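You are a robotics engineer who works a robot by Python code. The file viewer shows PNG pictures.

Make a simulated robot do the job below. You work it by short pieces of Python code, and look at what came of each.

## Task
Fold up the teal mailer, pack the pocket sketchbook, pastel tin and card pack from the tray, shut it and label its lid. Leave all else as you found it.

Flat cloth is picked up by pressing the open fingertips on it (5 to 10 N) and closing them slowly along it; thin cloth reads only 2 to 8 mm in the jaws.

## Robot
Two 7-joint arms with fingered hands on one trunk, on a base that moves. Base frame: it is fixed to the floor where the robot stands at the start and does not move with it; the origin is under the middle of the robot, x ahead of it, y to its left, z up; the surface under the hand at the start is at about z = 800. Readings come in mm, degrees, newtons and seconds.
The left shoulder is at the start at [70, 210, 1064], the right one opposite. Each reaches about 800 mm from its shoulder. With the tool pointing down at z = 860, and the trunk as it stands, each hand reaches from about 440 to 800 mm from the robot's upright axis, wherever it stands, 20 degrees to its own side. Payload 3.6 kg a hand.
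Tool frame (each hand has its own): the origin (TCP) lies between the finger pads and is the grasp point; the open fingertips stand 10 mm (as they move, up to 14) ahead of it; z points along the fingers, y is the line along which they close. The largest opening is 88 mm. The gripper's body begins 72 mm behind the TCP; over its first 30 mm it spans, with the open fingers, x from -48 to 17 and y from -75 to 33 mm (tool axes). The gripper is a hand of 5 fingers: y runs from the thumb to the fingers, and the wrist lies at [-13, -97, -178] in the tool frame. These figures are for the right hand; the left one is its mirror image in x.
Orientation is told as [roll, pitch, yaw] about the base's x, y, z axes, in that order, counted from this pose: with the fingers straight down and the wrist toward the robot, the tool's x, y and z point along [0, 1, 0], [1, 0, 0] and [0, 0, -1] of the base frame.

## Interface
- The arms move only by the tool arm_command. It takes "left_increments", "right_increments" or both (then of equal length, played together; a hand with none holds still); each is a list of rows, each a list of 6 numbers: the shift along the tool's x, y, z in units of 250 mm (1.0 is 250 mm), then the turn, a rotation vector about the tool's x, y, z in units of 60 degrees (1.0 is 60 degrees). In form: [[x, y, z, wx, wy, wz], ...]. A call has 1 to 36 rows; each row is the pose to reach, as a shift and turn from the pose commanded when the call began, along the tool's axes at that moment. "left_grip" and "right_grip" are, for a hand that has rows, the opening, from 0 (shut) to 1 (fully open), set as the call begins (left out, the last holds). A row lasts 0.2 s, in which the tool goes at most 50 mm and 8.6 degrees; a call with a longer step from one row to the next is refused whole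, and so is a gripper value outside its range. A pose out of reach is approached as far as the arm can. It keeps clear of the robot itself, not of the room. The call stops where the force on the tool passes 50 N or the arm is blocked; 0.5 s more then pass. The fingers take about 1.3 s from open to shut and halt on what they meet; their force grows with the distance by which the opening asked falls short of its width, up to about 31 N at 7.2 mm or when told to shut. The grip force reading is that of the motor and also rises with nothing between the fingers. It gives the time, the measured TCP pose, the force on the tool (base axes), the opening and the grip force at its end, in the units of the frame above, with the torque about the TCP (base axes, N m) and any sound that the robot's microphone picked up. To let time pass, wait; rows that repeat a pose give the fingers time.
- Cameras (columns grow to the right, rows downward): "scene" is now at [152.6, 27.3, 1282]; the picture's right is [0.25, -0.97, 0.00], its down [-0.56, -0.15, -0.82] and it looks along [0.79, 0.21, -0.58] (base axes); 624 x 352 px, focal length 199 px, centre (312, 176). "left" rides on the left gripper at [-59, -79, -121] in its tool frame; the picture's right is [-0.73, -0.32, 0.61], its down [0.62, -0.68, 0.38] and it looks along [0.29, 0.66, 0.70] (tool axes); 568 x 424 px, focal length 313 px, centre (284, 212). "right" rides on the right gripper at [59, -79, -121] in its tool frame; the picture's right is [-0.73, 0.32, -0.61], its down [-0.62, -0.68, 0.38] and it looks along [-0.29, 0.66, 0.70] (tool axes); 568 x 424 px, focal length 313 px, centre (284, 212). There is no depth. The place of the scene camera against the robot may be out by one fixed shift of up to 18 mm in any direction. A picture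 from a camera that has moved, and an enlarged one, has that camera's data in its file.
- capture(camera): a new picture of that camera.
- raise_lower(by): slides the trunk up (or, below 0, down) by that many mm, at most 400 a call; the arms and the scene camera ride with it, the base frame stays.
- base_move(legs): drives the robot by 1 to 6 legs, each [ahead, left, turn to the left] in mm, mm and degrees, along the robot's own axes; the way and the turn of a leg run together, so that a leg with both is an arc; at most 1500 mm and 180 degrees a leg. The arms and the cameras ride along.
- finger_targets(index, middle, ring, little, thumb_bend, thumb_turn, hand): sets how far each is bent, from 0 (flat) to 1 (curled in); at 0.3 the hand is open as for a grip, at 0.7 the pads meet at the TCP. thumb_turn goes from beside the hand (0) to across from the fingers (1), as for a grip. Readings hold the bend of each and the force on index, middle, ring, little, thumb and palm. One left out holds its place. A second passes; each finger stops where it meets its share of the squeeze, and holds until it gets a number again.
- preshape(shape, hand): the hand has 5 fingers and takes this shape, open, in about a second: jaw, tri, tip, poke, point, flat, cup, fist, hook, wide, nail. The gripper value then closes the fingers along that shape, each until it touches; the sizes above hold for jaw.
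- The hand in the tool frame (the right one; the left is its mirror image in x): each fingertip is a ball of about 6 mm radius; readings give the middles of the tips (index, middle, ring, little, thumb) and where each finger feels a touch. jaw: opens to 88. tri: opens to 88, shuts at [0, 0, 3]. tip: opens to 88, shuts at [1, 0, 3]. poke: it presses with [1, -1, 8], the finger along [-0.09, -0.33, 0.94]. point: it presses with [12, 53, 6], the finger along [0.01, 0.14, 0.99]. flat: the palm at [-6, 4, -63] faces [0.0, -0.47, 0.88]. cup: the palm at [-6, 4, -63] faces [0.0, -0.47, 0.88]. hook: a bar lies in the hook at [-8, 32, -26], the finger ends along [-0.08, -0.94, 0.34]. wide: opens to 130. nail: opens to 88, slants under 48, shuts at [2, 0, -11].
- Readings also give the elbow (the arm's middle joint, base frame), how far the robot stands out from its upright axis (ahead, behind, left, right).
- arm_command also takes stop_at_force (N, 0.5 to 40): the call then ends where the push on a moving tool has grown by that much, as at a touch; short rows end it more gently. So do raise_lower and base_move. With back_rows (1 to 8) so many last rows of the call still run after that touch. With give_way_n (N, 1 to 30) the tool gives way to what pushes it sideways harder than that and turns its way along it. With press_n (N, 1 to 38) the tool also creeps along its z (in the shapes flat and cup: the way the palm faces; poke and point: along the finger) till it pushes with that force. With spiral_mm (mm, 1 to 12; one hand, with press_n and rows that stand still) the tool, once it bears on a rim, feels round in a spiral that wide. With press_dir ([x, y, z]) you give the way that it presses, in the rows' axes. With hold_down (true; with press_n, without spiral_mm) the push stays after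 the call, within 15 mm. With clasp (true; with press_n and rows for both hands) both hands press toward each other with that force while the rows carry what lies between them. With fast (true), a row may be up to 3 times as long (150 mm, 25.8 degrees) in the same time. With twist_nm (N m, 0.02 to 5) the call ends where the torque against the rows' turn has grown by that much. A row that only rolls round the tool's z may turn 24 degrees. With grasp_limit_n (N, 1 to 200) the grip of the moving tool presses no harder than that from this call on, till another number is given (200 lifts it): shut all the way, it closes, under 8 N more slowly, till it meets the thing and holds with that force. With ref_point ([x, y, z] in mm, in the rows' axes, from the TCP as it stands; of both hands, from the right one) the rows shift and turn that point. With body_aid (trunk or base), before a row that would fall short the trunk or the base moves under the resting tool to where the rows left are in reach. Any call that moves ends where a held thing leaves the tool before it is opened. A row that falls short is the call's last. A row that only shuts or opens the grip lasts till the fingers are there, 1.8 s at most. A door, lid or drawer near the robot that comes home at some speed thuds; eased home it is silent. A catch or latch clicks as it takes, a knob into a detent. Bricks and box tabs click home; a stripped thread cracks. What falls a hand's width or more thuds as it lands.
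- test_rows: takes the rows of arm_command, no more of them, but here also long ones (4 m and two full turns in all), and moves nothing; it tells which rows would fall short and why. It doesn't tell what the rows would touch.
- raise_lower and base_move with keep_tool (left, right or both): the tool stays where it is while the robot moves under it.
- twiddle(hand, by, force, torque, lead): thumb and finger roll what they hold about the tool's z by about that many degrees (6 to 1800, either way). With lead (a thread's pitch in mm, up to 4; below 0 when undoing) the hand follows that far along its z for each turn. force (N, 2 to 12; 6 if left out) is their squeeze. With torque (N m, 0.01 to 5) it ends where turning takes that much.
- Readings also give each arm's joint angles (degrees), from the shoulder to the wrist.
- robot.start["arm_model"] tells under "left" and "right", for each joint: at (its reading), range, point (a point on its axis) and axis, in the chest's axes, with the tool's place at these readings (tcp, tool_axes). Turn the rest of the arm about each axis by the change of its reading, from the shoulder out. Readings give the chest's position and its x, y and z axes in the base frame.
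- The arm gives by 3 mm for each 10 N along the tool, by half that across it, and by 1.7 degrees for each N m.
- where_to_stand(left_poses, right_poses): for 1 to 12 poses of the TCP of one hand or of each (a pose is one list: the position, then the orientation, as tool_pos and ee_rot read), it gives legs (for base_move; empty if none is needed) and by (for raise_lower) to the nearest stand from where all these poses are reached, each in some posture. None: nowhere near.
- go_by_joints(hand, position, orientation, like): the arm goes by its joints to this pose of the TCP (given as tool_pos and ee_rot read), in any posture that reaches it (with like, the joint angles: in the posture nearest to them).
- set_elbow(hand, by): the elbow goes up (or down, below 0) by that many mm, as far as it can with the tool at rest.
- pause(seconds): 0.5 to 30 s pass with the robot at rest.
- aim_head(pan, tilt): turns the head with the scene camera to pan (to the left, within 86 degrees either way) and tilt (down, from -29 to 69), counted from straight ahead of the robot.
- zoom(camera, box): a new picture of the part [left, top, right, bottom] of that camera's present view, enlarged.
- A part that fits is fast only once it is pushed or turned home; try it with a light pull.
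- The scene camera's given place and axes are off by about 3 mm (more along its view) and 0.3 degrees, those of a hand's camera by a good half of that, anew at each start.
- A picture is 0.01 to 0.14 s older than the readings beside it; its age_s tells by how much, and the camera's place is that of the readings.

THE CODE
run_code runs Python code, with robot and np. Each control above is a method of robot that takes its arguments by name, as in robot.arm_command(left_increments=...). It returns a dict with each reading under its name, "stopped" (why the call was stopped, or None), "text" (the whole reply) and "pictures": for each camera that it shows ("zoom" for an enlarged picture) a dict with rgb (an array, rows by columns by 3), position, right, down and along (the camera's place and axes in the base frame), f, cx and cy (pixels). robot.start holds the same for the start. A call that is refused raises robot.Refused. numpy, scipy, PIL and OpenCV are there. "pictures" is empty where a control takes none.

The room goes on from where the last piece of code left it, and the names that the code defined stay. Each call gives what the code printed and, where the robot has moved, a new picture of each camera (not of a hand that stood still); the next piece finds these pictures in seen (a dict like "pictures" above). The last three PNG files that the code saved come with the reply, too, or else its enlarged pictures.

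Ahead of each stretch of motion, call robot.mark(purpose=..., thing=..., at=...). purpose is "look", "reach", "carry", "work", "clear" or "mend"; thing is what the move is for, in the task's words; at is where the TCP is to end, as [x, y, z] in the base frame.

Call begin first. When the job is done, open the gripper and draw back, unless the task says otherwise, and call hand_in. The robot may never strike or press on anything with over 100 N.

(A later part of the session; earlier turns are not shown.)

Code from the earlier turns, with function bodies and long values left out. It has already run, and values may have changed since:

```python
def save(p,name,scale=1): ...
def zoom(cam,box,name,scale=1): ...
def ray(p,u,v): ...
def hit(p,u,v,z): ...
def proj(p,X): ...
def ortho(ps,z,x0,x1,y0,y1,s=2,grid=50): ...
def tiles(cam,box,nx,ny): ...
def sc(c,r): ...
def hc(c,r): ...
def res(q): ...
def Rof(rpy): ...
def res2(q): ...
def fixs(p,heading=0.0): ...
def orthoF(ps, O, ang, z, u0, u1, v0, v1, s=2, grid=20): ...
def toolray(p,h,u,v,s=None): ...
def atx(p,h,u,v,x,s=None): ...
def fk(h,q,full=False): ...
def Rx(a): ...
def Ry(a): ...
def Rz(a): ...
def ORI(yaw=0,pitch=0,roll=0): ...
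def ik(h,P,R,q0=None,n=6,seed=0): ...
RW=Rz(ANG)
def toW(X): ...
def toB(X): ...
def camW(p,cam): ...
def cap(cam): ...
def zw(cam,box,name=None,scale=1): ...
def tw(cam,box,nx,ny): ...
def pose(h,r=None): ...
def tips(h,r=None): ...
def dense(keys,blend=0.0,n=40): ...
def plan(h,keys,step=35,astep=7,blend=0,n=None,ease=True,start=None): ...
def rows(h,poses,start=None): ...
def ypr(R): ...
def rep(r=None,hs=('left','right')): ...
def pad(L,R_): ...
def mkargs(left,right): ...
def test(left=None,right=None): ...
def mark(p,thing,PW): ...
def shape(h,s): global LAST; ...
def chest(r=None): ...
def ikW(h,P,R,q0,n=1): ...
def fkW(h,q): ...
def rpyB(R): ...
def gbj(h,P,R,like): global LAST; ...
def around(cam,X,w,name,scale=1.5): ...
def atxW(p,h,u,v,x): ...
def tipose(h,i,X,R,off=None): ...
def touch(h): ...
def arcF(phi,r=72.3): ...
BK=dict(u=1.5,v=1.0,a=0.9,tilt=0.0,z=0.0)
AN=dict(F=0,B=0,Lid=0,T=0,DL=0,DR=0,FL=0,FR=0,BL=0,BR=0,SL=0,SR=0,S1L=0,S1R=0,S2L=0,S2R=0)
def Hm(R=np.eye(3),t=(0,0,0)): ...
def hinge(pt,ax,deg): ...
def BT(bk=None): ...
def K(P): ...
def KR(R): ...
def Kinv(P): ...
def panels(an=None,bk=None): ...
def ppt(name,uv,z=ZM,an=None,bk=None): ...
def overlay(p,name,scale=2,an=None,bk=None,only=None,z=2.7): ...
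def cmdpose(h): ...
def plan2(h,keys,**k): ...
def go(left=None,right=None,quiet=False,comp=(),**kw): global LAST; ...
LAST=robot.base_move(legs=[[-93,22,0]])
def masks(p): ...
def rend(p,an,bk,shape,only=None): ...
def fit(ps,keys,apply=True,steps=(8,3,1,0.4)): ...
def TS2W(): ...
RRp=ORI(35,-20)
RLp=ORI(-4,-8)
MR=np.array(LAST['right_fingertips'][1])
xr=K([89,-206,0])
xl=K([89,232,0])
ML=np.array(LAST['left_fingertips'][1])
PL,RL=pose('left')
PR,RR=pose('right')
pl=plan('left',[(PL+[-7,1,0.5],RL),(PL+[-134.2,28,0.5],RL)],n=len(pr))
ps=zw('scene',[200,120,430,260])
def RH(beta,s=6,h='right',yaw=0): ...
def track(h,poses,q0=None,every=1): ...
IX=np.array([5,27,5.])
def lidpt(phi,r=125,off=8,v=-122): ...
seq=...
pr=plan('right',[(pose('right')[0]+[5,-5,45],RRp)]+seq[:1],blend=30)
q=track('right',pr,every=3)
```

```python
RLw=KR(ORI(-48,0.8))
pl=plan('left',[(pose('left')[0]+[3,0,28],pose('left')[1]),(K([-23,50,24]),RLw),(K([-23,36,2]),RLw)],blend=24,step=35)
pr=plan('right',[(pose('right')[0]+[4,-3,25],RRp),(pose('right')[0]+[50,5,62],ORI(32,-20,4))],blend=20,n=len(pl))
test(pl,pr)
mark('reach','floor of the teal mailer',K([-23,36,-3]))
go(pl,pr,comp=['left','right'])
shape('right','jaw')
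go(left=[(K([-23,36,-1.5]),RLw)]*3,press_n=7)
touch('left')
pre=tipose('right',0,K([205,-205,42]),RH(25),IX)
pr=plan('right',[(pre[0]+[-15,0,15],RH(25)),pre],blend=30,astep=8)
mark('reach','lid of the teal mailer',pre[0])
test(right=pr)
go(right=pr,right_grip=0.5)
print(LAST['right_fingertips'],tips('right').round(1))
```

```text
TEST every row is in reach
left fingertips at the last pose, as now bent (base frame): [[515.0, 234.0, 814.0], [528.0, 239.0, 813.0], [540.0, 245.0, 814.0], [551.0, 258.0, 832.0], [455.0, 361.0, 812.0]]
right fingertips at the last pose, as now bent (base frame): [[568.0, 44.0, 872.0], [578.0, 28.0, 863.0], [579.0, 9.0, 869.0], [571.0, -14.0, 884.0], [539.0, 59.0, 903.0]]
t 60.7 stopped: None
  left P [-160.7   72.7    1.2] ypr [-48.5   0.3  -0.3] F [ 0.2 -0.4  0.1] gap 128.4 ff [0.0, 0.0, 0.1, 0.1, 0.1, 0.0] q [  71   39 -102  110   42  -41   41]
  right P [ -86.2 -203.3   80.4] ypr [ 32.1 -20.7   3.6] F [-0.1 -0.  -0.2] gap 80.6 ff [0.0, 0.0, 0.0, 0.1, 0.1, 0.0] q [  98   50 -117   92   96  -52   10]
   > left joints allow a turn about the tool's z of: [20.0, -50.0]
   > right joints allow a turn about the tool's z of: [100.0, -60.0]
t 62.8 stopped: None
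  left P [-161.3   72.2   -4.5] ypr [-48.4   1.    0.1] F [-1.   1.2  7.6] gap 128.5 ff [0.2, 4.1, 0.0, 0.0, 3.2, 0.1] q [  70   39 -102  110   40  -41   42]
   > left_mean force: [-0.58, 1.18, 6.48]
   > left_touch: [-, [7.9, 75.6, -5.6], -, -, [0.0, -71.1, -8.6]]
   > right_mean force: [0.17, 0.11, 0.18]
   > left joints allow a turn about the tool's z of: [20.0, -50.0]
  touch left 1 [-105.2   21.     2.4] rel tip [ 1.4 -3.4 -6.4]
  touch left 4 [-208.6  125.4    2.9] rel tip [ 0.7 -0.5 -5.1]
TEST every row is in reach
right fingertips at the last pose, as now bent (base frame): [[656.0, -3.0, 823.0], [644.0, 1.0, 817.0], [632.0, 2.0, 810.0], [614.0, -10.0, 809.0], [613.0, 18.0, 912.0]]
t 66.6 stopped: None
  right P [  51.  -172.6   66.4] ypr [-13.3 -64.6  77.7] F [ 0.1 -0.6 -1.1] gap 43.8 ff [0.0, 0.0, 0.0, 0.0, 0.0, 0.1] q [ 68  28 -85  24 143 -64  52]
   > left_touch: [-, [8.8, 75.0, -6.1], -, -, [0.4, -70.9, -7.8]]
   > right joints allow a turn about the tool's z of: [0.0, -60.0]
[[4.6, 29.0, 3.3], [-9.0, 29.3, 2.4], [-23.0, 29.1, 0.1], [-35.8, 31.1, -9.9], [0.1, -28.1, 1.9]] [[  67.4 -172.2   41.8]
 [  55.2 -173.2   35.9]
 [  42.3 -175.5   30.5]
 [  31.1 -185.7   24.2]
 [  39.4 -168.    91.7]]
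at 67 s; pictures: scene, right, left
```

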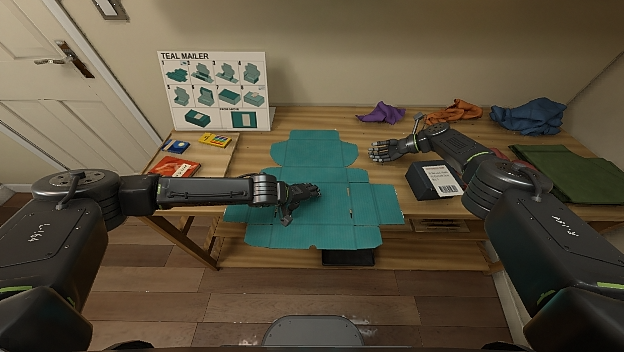

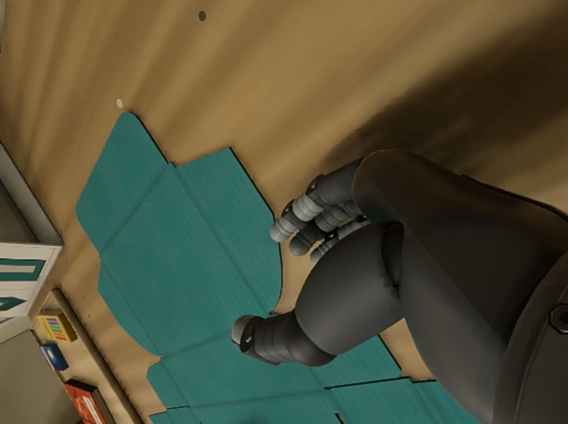

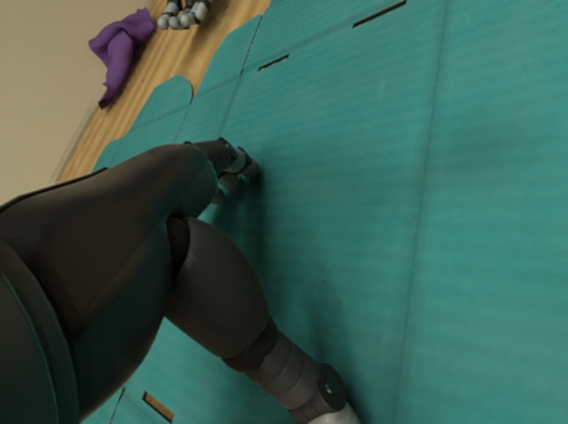

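```python
PL0,RL0=pose('left')
def rock(th):
    T=hinge([-179,0,0],[0,-1,0],th);return (T[:3,:3]@PL0+T[:3,3],T[:3,:3]@RL0)
pl=[rock(t) for t in (1,3,5.5,8,10.5,12.3,13)]
test(left=pl)
mark('work','tip the teal mailer so its lid lifts',pl[-1][0])
go(left=pl);touch('left')
def BT(bk=None):
    bk=bk or BK
    T=Hm(Rz(bk['a']),(bk['u'],bk['v'],bk['z']))
    if bk.get('tilt'): T=hinge([-180,0,0],[0,-1,0],bk['tilt'])@T
    return T
BK['tilt']=12;AN.update(B=-3,Lid=-2)
ps=zw('scene',[200,100,430,260]);pr_=cap('right');fit([ps,pr_],['u','v','a','tilt','B','Lid']);overlay(ps,'z1.png',2.2);overlay(pr_,'z2.png',2)
print(ppt('Lid',(205,-112)),ppt('DR',(205,-165)))
```

```text
TEST every row is in reach
left fingertips at the last pose, as now bent (base frame): [[513.0, 234.0, 819.0], [526.0, 240.0, 820.0], [537.0, 247.0, 826.0], [543.0, 260.0, 845.0], [456.0, 362.0, 797.0]]
t 68.4 stopped: None
  left P [-160.5   73.2    0.3] ypr [-49.3   9.1   9.9] F [ 0.1 -0.6  5.9] gap 128.7 ff [0.0, 0.8, 0.0, 0.0, 4.9, 0.0] q [ 61  41 -98 115  16 -45  49]
   > left_touch: [-, [5.8, 73.2, -5.1], -, -, [-0.2, -71.3, -8.5]]
   > left joints allow a turn about the tool's z of: [40.0, -40.0]
  touch left 1 [-110.3   22.3   17.8] rel tip [ 0.6 -3.7 -5.2]
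  touch left 4 [-208.5  126.5   -2.7] rel tip [ 0.4 -0.1 -4.6]
fit {'u': -139.3, 'v': 37.2, 'a': -0.6, 'tilt': 14.4, 'B': -9.1, 'Lid': 5.8} cost 6053
[ 59.16391135 -76.99945861  47.62883712] [  58.61649047 -129.99644595   47.48861101]
at 68 s; pictures: scene, left, z1.png, z2.png
```

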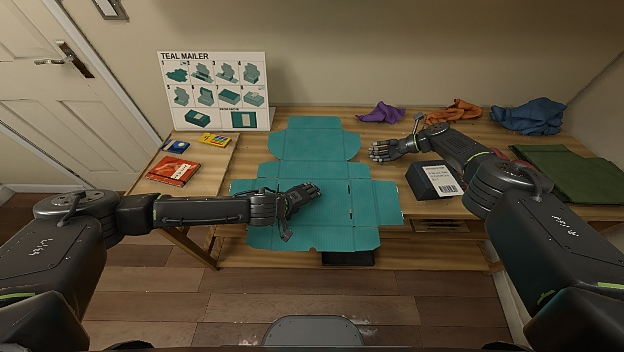

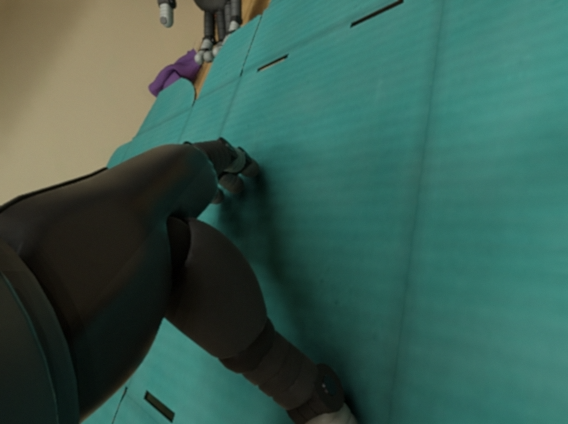

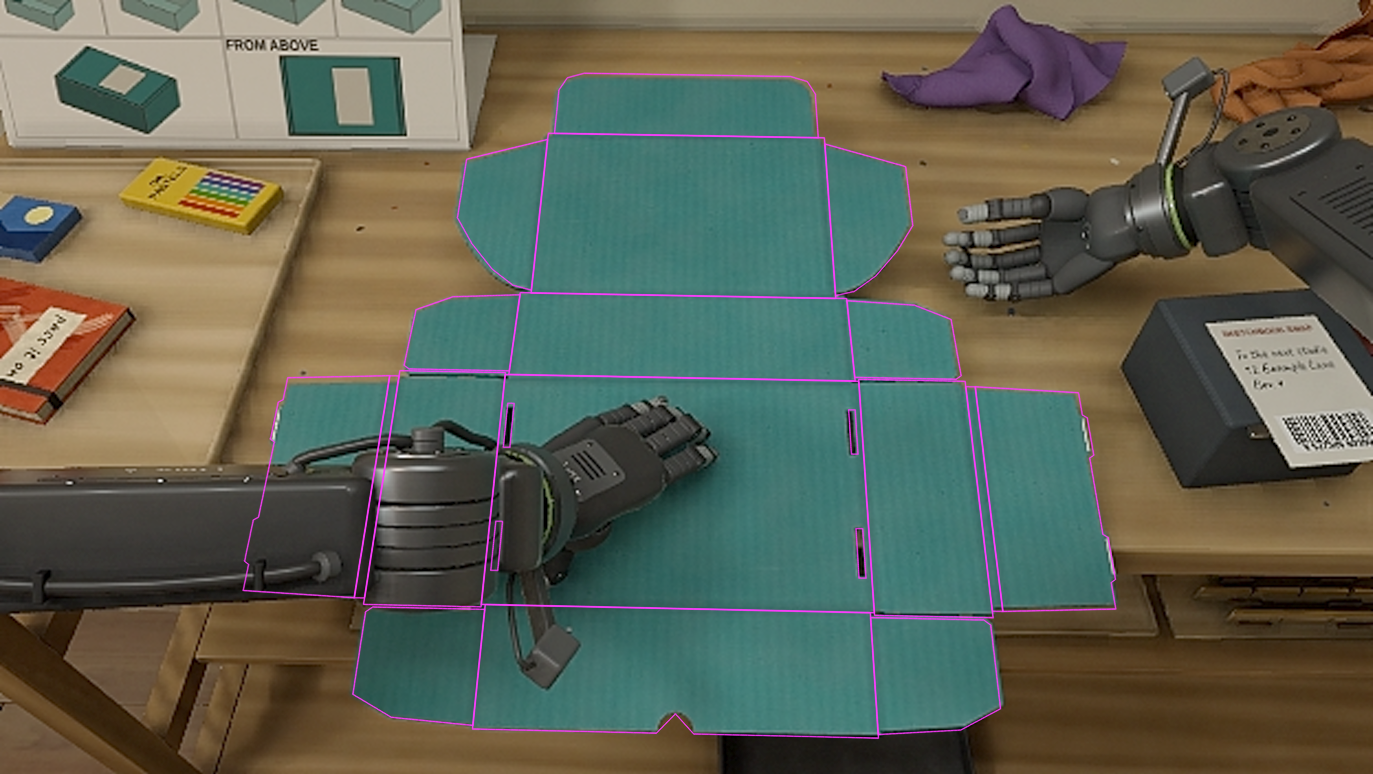

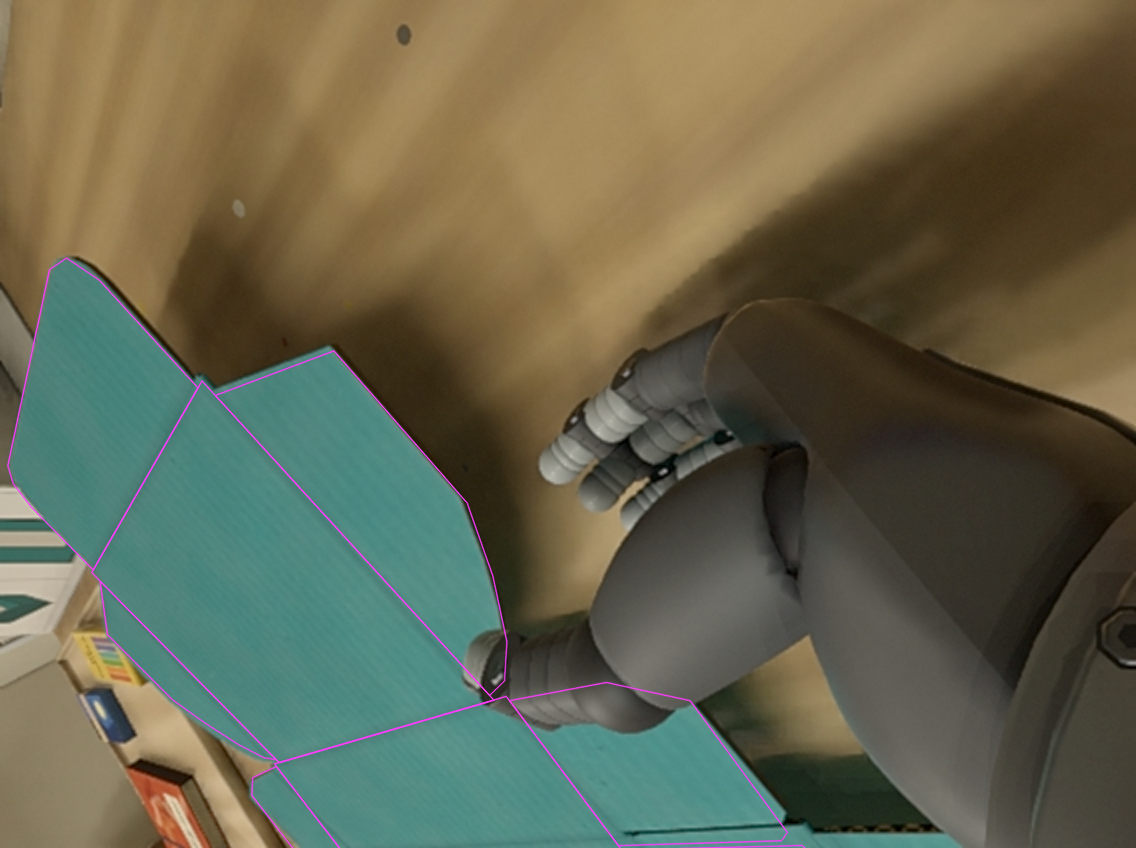

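```python
IX=np.array([4.6,29,3.3])
BK.update(u=-138,v=36.5,a=-0.5,tilt=0);AN.update(B=0,Lid=0)
pr=plan('right',[tipose('right',0,[64,-150,31],RH(25),IX),tipose('right',0,[62,-80,31],RH(25),IX)],blend=10,step=22)
mark('reach','lid of the teal mailer',pr[-1][0])
go(right=pr);touch('right')
def lidpt(phi,r=123,off=7.5,v=-116): return K([79+r*np.cos(np.radians(phi))+off*np.sin(np.radians(phi)),v,1.35+r*np.sin(np.radians(phi))-off*np.cos(np.radians(phi))])
print(lidpt(18),lidpt(22))
pl=[rock(t) for t in (12,10,7.5,5,2.5,1,0)]
pr=plan('right',[tipose('right',0,lidpt(23),RH(31),IX)],n=len(pl))
mark('work','fold up the back wall',pr[-1][0])
go(pl,pr)
go(left=[pose('left')]*3,press_n=14,hold_down=True)
touch('left');touch('right');rep(hs=['right'])
AN.update(B=23)
ps=zw('scene',[200,90,430,260]);pr_=cap('right');fit([ps,pr_],['u','v','a','B','Lid','DR']);overlay(ps,'z1.png',2.2);overlay(pr_,'z2.png',2)
```

```text
t 70.1 stopped: None
  right P [ 44.6 -79.3  57.8] ypr [-13.7 -64.   77.8] F [-0.5  0.7 -0.6] gap 43.8 ff [0.1, 0.0, 0.0, 0.0, 0.1, 0.0] q [ 67  30 -87  46 137 -47  65]
   > left_touch: [-, [7.0, 74.2, -5.2], -, -, [-0.2, -71.1, -9.0]]
   > right joints allow a turn about the tool's z of: [20.0, -80.0]
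right no touch
[ 59.27775028 -81.22603394  32.22616644] [ 56.83342796 -81.20470266  40.47273208]
t 72.1 stopped: None
  left P [-161.7   70.9   -2.3] ypr [-48.8   2.7   0.4] F [-3.   1.5  9.3] gap 128.4 ff [0.0, 8.3, 0.0, 0.0, 1.0, 0.0] q [  68   40 -100  110   37  -40   42]
  right P [ 36.8 -81.7  63.8] ypr [-11.9 -58.6  80.1] F [ 0.3  0.3 -3.1] gap 44.9 ff [2.9, 0.1, 0.1, 0.0, 0.0, 0.0] q [ 66  34 -86  55 135 -40  64]
   > left_touch: [-, [12.8, 75.9, -5.9], -, -, [-0.3, -71.4, -7.2]]
   > right_touch: [[6.4, 24.7, 2.8], -, -, -, -]
   > left joints allow a turn about the tool's z of: [20.0, -50.0]
   > right joints allow a turn about the tool's z of: [30.0, -80.0]
t 73.1 stopped: None
  left P [-161.9   70.5   -3.9] ypr [-48.7   2.7   0.5] F [-3.2  1.7 12.5] gap 129.1 ff [0.0, 10.1, 0.0, 0.0, 1.9, 0.1] q [  67   39 -100  110   37  -40   42]
   > left_mean force: [-2.06, 2.8, 10.75]
   > left_still pressing with: 14
   > left_touch: [-, [12.0, 74.6, -6.3], -, -, [-0.9, -71.3, -8.4]]
   > right_mean force: [0.7, -0.33, -3.07]
   > right_touch: [[6.4, 24.0, 2.9], -, -, -, -]
   > left joints allow a turn about the tool's z of: [20.0, -50.0]
  touch left 1 [-104.    22.6    6. ] rel tip [ 4.7 -1.  -6.2]
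  touch left 4 [-209.9  123.6    1.1] rel tip [-0.2 -0.9 -5.2]
  touch right 0 [ 54.7 -81.6  46. ] rel tip [-0.5 -0.2  4.7]
t 73.1 stopped: None
  right P [ 36.9 -81.8  63.5] ypr [-11.9 -58.7  80.1] F [ 0.4  0.7 -3.7] gap 44.1 ff [3.3, 0.0, 0.0, 0.0, 0.0, 0.1] q [ 66  34 -86  55 135 -40  64]
   > left_mean force: [-2.06, 2.8, 10.75]
   > left_still pressing with: 14
   > left_touch: [-, [12.0, 74.6, -6.3], -, -, [-0.9, -71.3, -8.4]]
   > right_mean force: [0.7, -0.33, -3.07]
   > right_touch: [[6.4, 24.0, 2.9], -, -, -, -]
   > left joints allow a turn about the tool's z of: [20.0, -50.0]
fit {'u': -137.9, 'v': 36.3, 'a': -0.4, 'B': 24.7, 'Lid': -2.1, 'DR': 6.2} cost 9035
at 73 s; pictures: scene, right, left, z1.png, z2.png
```

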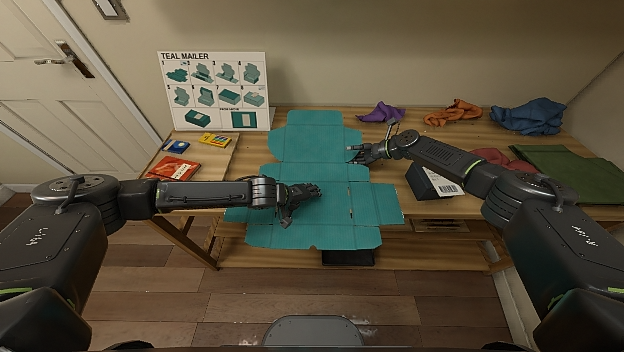

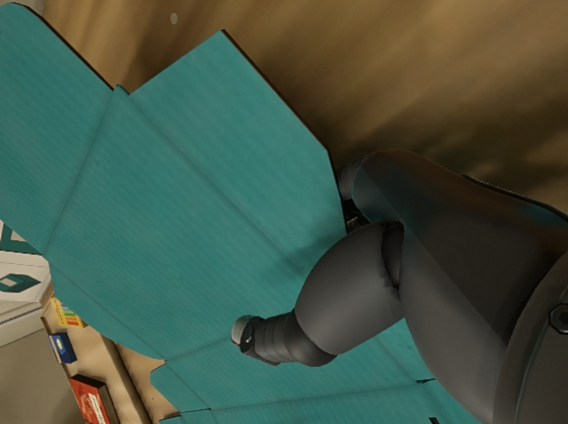

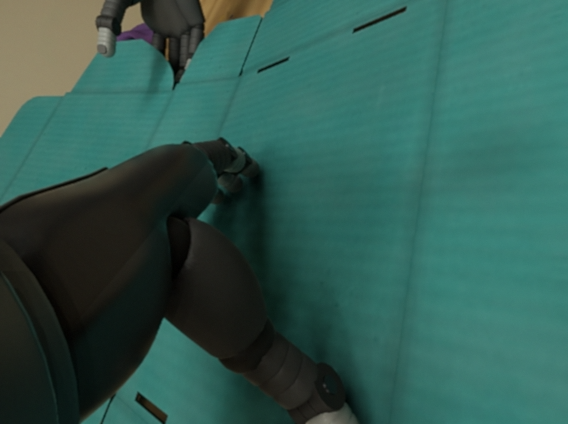

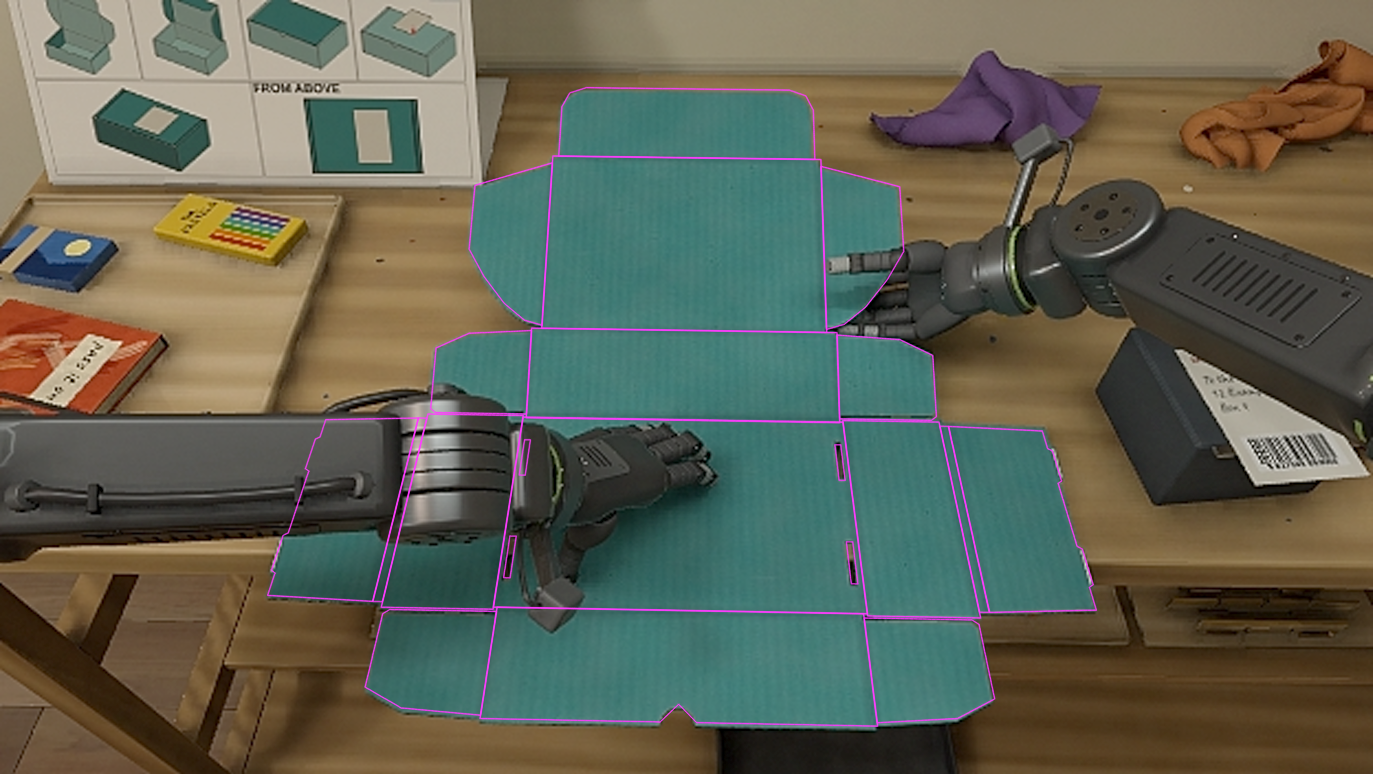

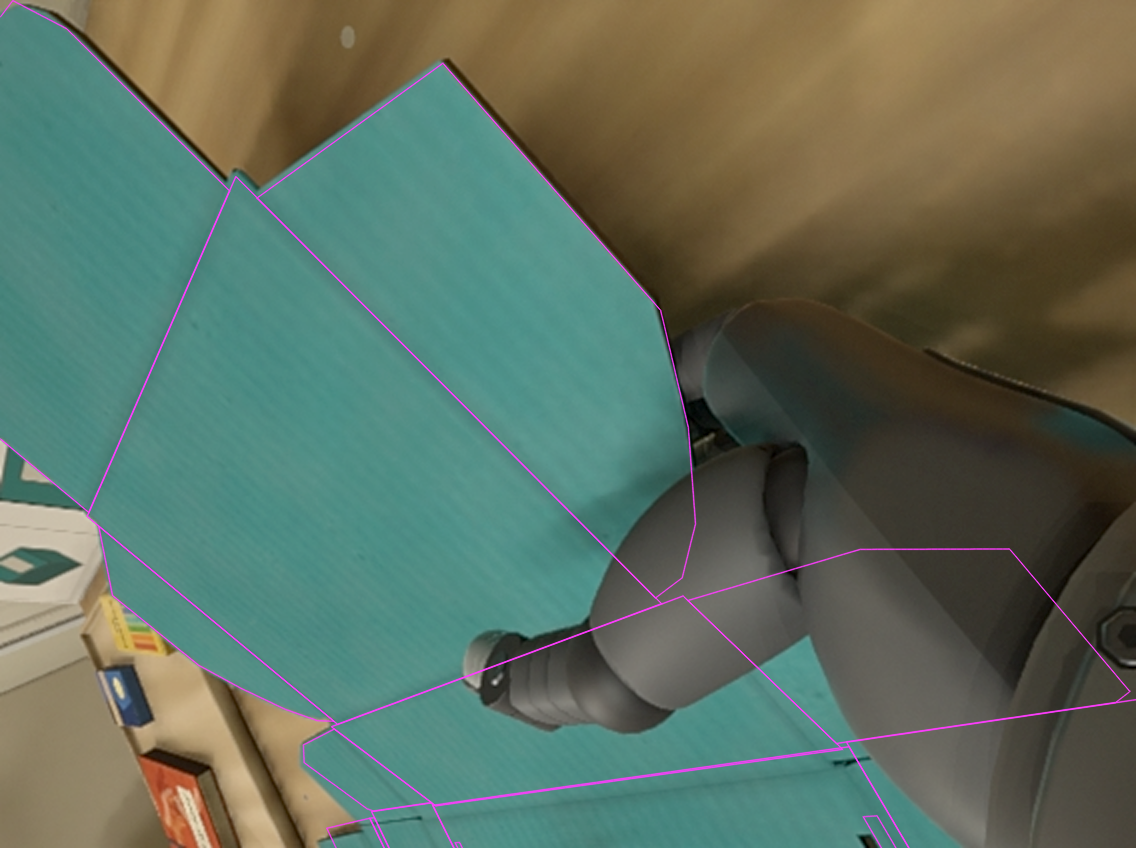

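```python
P,R=pose('left')
Rn=Ry(2.2)@R
go(left=[(P+[0,0,-1],Rn)]*4,press_n=25,hold_down=True);touch('left')
fs=[(26,33),(32,38),(39,43),(46,48),(53,53),(60,58),(67,63),(74,68),(81,73),(87,77),(90,79)]
pr=[tipose('right',0,lidpt(f),RH(b),IX) for f,b in fs]
test(right=pr)
mark('work','fold up the back wall',pr[-1][0])
go(right=pr);touch('right');touch('left');rep(hs=['left'])
AN.update(B=92,Lid=0)
ps=zw('scene',[190,50,440,260]);pr_=cap('right');pl_=cap('left');fit([ps,pr_,pl_],['u','v','a','B','Lid','DR']);overlay(ps,'z1.png',2.2);overlay(pr_,'z2.png',2)
```

```text
t 74.4 stopped: None
  left P [-160.3   70.7   -4.9] ypr [-48.5   1.4  -0.8] F [-5.   3.2 25.8] gap 129.1 ff [0.3, 15.9, 0.0, 0.0, 9.4, 0.0] q [  68   39 -101  108   41  -40   40]
   > left_mean force: [-3.63, 4.95, 23.23]
   > left_still pressing with: 25
   > left_touch: [-, [11.1, 75.0, -5.3], -, -, [-0.4, -71.5, -8.9]]
   > right_mean force: [0.13, -0.71, -3.44]
   > right_touch: [[5.1, 23.5, 4.4], -, -, -, -]
   > left joints allow a turn about the tool's z of: [20.0, -50.0]
  touch left 1 [-102.4   22.     2.1] rel tip [ 4.1 -1.9 -7.3]
  touch left 4 [-208.1  124.2    2.3] rel tip [-0.1 -0.4 -4.7]
TEST every row is in reach
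right fingertips at the last pose, as now bent (base frame): [[555.0, 121.0, 925.0], [553.0, 122.0, 911.0], [551.0, 119.0, 897.0], [547.0, 110.0, 884.0], [503.0, 140.0, 931.0]]
t 77.3 stopped: None
  right P [-81.3 -80.9 127.4] ypr [ -6.2 -10.9  88.4] F [ 2.2 -1.1 -0.1] gap 43.2 ff [0.1, 0.1, 0.9, 1.8, 0.0, 0.0] q [ 24  50 -44 101 129 -11  20]
   > left_still pressing with: 25
   > left_touch: [-, [10.5, 74.9, -5.9], -, -, [0.1, -71.1, -9.1]]
   > right_touch: [-, -, [-24.8, 23.1, -0.1], [-37.4, 27.2, -12.4], -]
   > right joints allow a turn about the tool's z of: [120.0, -80.0]
  touch right 2 [-63.5 -83.6  98.7] rel tip [-4.7  1.2 -0.8]
  touch right 3 [-63.1 -96.4  85.9] rel tip [-4.4 -2.1 -0.8]
  touch left 1 [-103.7   22.3    3.5] rel tip [ 4.4 -2.  -4.5]
  touch left 4 [-208.5  124.6    3.8] rel tip [-0.1 -0.5 -4.3]
t 77.3 stopped: None
  left P [-161.3   71.1   -3.8] ypr [-48.4   1.2  -0.7] F [-4.3  4.3 26. ] gap 129.0 ff [0.1, 15.4, 0.0, 0.1, 10.3, 0.0] q [  69   39 -101  108   42  -40   40]
   > left_still pressing with: 25
   > left_touch: [-, [10.5, 74.9, -5.9], -, -, [0.1, -71.1, -9.1]]
   > right_touch: [-, -, [-24.8, 23.1, -0.1], [-37.4, 27.2, -12.4], -]
   > right joints allow a turn about the tool's z of: [120.0, -80.0]
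fit {'u': -142.1, 'v': 36.3, 'a': -0.2, 'B': 92.9, 'Lid': 1.4, 'DR': 4.6} cost 8659
at 77 s; pictures: scene, right, z1.png, z2.png
```

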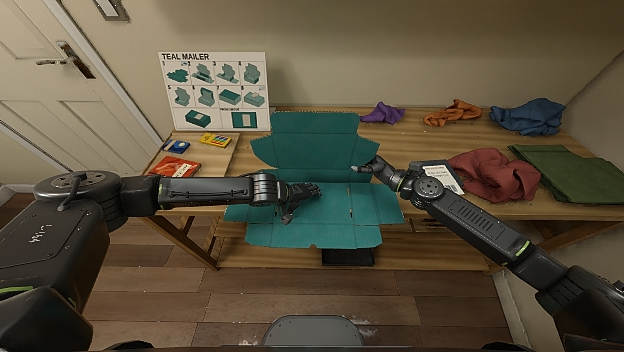

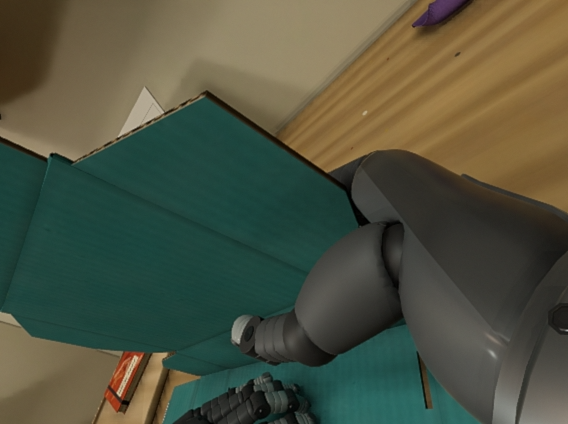

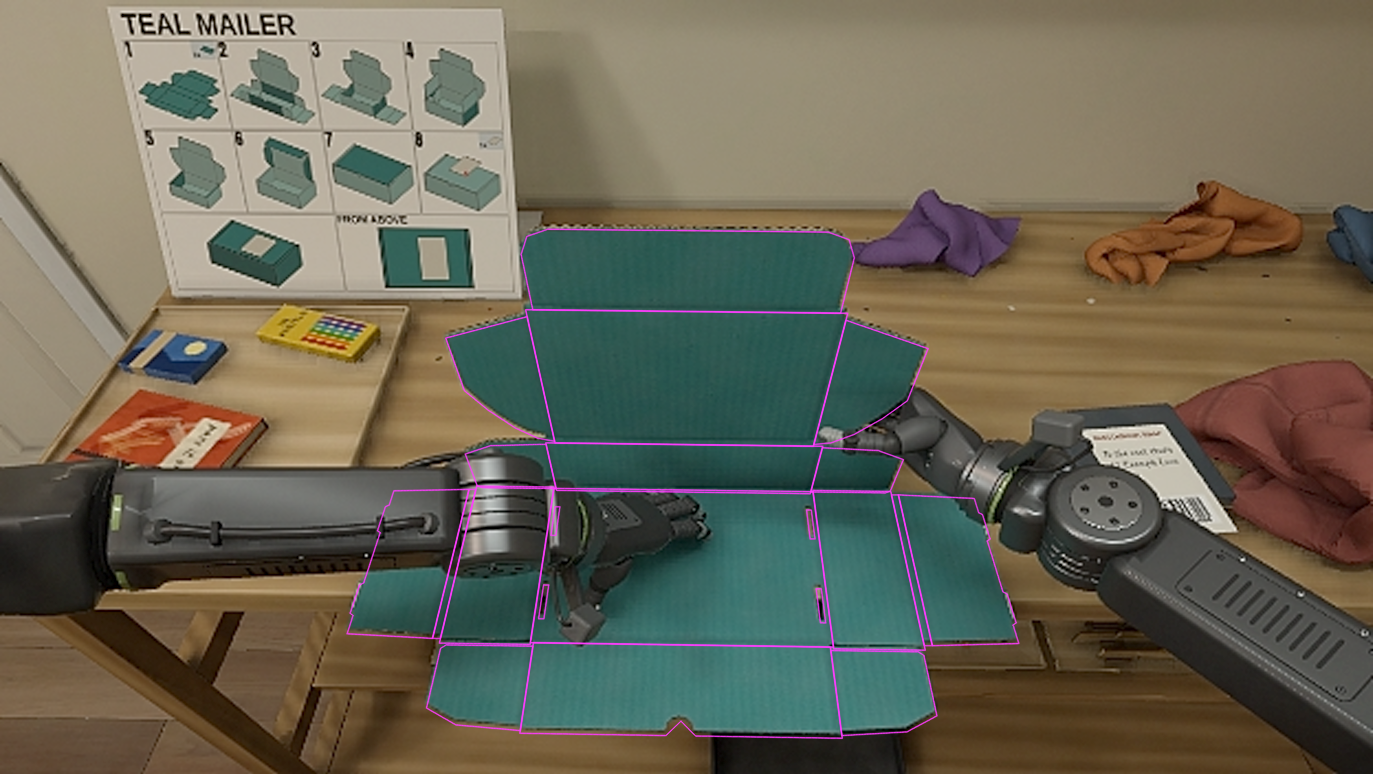

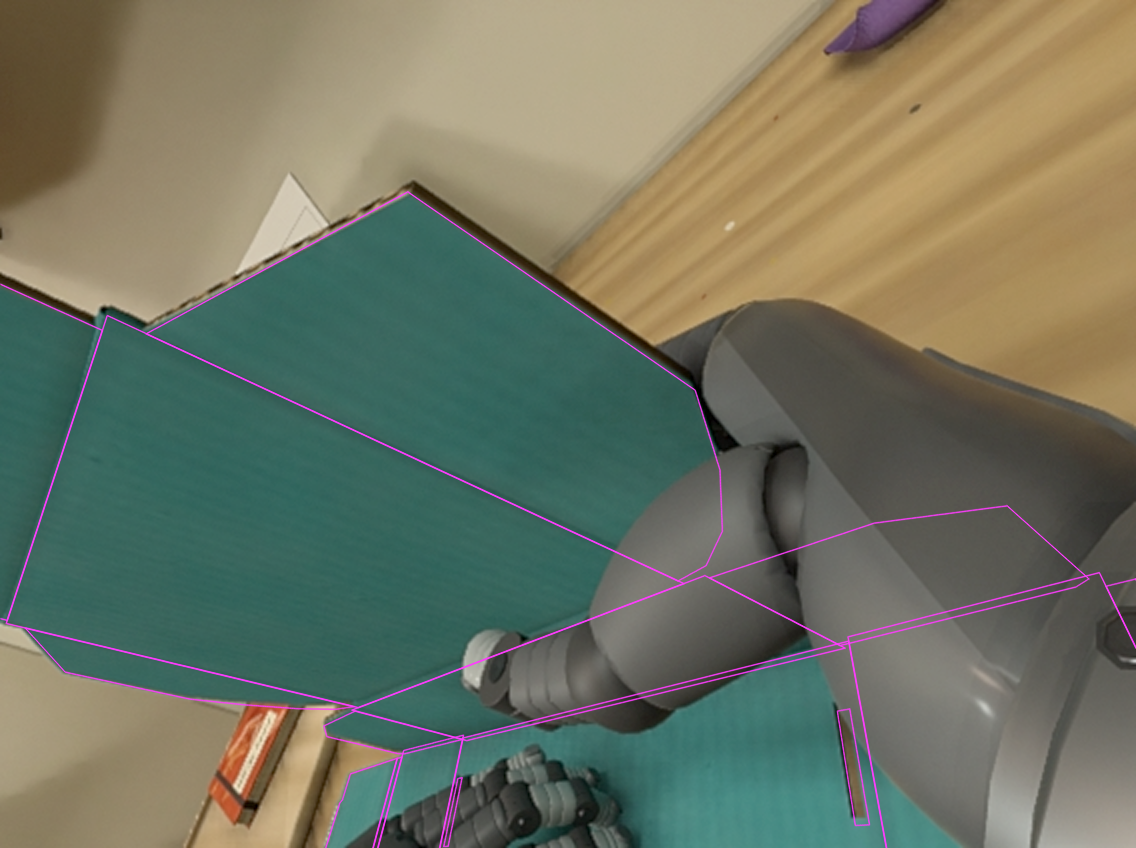

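```python
BK.update(u=-138,v=36.5,a=-0.4)
pr=[tipose('right',0,lidpt(f),RH(b),IX) for f,b in [(94,82),(100,86),(105,90),(109,93),(110,94)]]
test(right=pr)
mark('work','fold up the back wall',pr[-1][0])
go(right=pr);touch('right')
AN.update(B=113,Lid=0)
ps=zw('scene',[190,50,440,260]);pr_=cap('right');fit([ps,pr_],['B','Lid','DR']);overlay(ps,'z1.png',2.2)
pr=[tipose('right',0,lidpt(f),RH(b),IX) for f,b in [(106,91),(99,87),(91,82),(84,77),(79,74),(77,73)]]
go(right=pr);touch('right')
AN.update(B=90,Lid=0)
ps=zw('scene',[190,50,440,260]);pr_=cap('right');fit([ps,pr_],['B','Lid','DR']);overlay(ps,'z2.png',2.2);overlay(pr_,'z3.png',2)
```

```text
TEST every row is in reach
right fingertips at the last pose, as now bent (base frame): [[513.0, 133.0, 918.0], [515.0, 133.0, 904.0], [515.0, 130.0, 890.0], [515.0, 119.0, 877.0], [462.0, 151.0, 909.0]]
t 78.9 stopped: None
  right P [-122.2  -81.6  112.3] ypr [-5.9  4.2 90.8] F [ 1.  -1.8  1.8] gap 43.2 ff [0.1, 0.0, 0.0, 2.4, 0.0, 0.1] q [  2  36 -20 102 132 -23 -10]
   > left_still pressing with: 25
   > left_touch: [-, [10.9, 75.5, -6.3], -, -, [0.2, -71.2, -9.4]]
   > right_touch: [-, -, -, [-37.0, 27.1, -11.8], -]
   > right joints allow a turn about the tool's z of: [150.0, -70.0]
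  touch right 3 [-93.8 -95.9  77.2] rel tip [-3.2 -1.7 -1.3]
fit {'B': 112.3, 'Lid': 7.2, 'DR': 6.4} cost 4393
t 80.7 stopped: None
  right P [-55.5 -80.6 122.1] ypr [ -6.2 -16.9  88.3] F [ 0.6  1.2 -0.3] gap 43.2 ff [0.0, 0.0, 0.2, 0.8, 0.0, 0.1] q [ 34  51 -55  96 130 -11  28]
   > left_still pressing with: 25
   > left_touch: [-, [10.8, 75.6, -5.8], -, -, [0.2, -70.8, -9.9]]
   > right_touch: [-, -, -, [-36.9, 24.7, -9.7], -]
   > right joints allow a turn about the tool's z of: [110.0, -90.0]
  touch right 3 [-43.8 -92.7  79.9] rel tip [-5.5  0.7  0.7]
fit {'B': 80.2, 'Lid': 0.3, 'DR': 2.9} cost 4142
at 81 s; pictures: scene, right, z1.png, z2.png, z3.png
```

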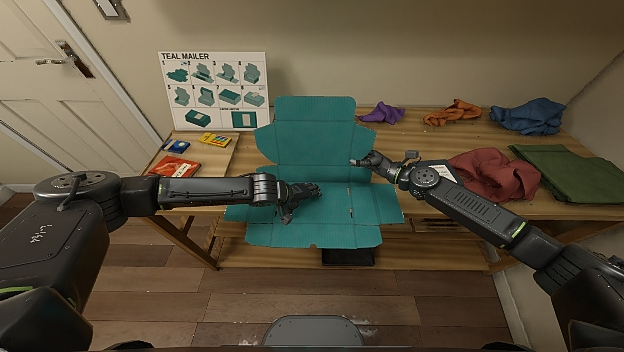

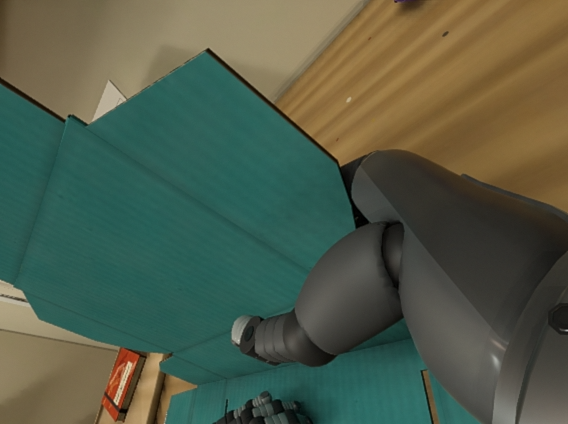

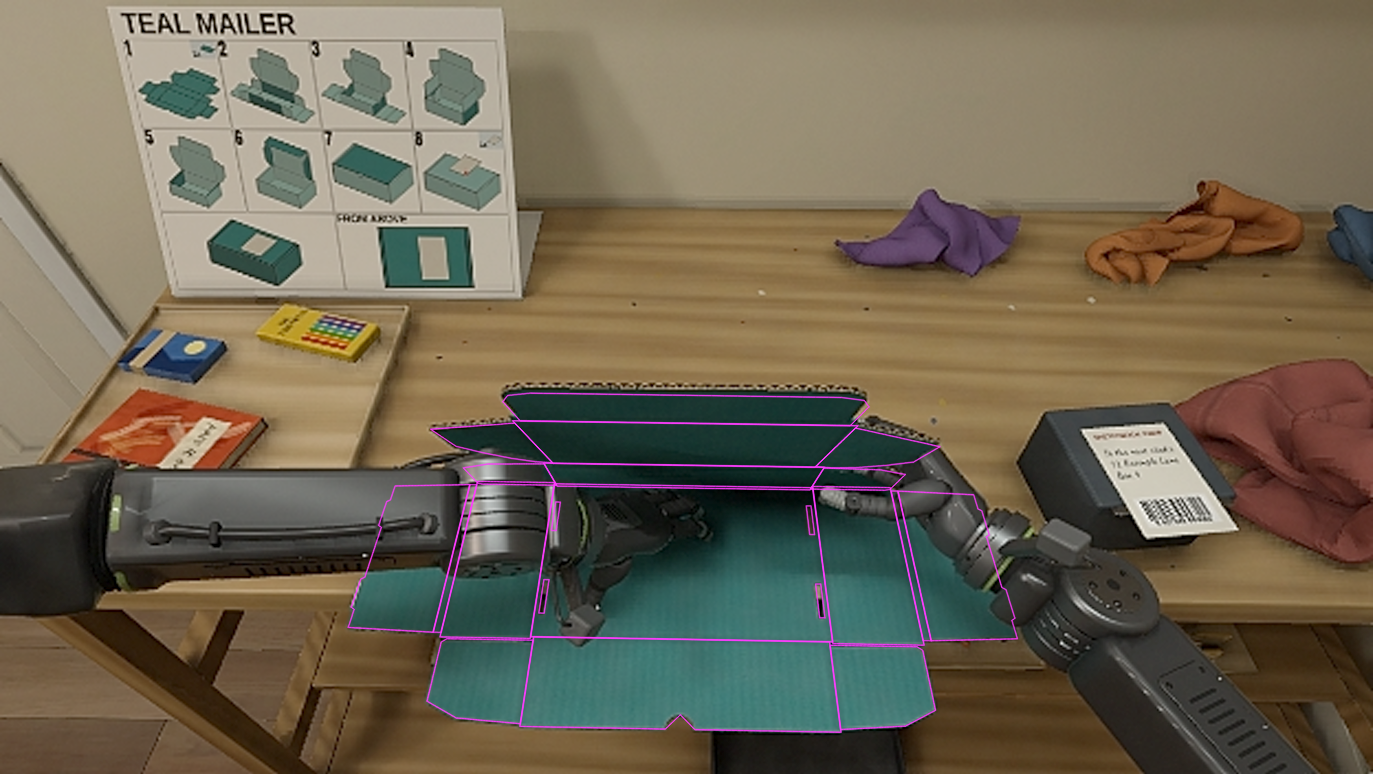

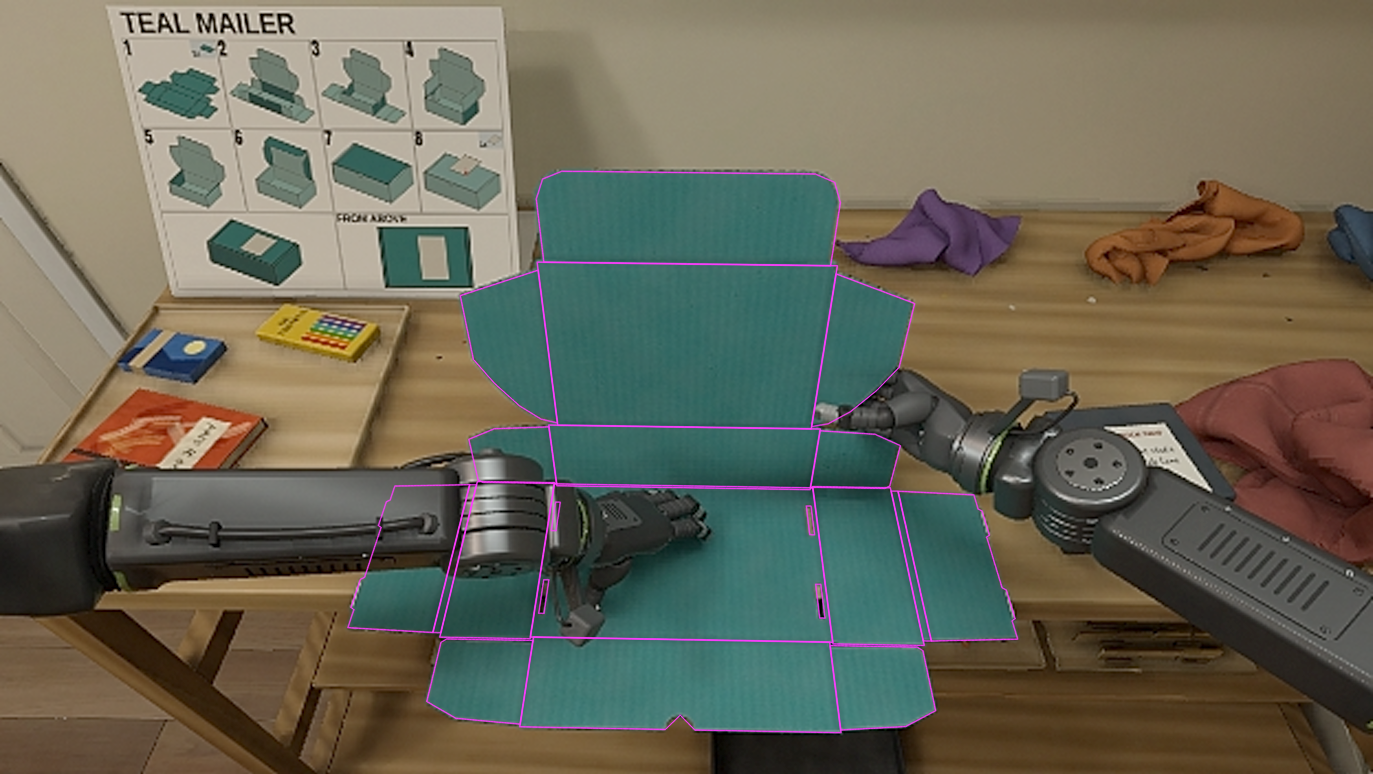

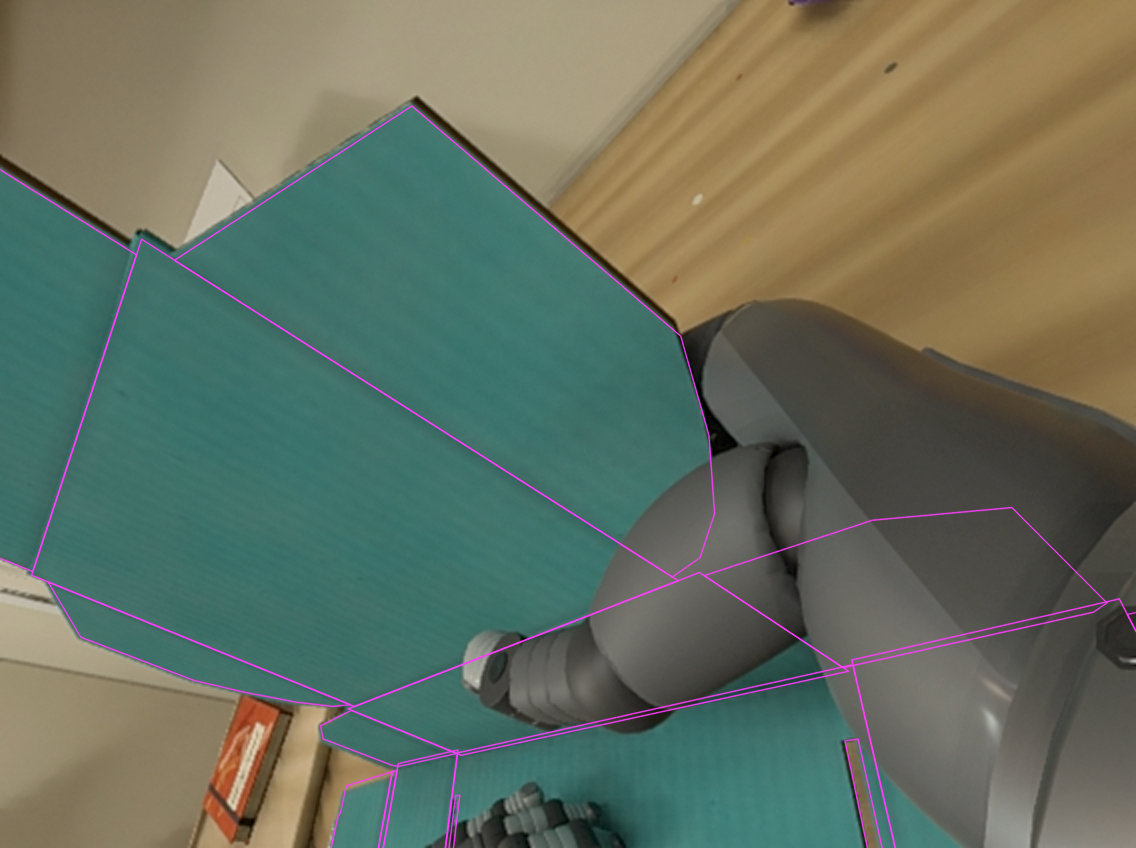

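```python
for k in range(2):
    LAST=robot.pause(seconds=2)
    print(LAST['clock'],(RW.T@np.array(LAST.get('right_mean force',LAST['right_wrist_force']))).round(2),LAST['right_finger forces'],LAST['right_wrist_force'])
```

```text
82.7 [ 0.79  0.12 -0.59] [0.1, 0.0, 0.3, 0.7, 0.0, 0.1] [1.4, 0.3, -0.6]
84.7 [ 0.96  0.16 -0.38] [0.1, 0.0, 0.2, 0.4, 0.1, 0.1] [1.1, 0.0, 0.1]
at 85 s; pictures: scene
```

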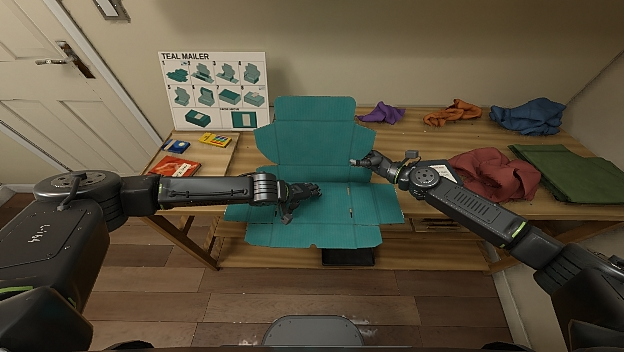

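```python
def lidpt(phi,r=123,off=7.5,v=-116): return K([79+r*np.cos(np.radians(phi))+off*np.sin(np.radians(phi)),v,1.35+r*np.sin(np.radians(phi))-off*np.cos(np.radians(phi))])
keys=[tipose('right',0,lidpt(f,r,v=v),RH(b),IX) for f,b,r,v in [(66,68,125,-120),(52,62,130,-128),(40,60,140,-150),(36,60,148,-195)]]
pr=plan('right',keys,blend=14,step=22)
test(right=pr)
mark('clear','back wall of the teal mailer',pr[-1][0])
go(right=pr);touch('right')
AN.update(B=50,Lid=0)
ps=zw('scene',[190,50,440,260]);pr_=cap('right');fit([ps,pr_],['B','Lid','DR']);overlay(ps,'z2.png',2.2);overlay(pr_,'z3.png',2)
```

```text
TEST every row is in reach
right fingertips at the last pose, as now bent (base frame): [[648.0, 17.0, 883.0], [641.0, 18.0, 870.0], [634.0, 17.0, 858.0], [625.0, 9.0, 847.0], [600.0, 34.0, 906.0]]
t 87.6 stopped: None
  right P [  36.9 -158.4   94.8] ypr [ -7.2 -30.1  86.4] F [-1.3 -0.2  0.9] gap 43.2 ff [0.1, 0.0, 0.0, 0.1, 0.1, 0.1] q [ 49  42 -58  60 137 -37  29]
   > left_still pressing with: 25
   > left_touch: [-, [10.8, 75.1, -5.5], -, -, [-1.3, -70.7, -9.9]]
   > right joints allow a turn about the tool's z of: [60.0, -50.0]
right no touch
fit {'B': 39.3, 'Lid': 7.9, 'DR': 3.5} cost 5387
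at 88 s; pictures: scene, right, z2.png, z3.png
```

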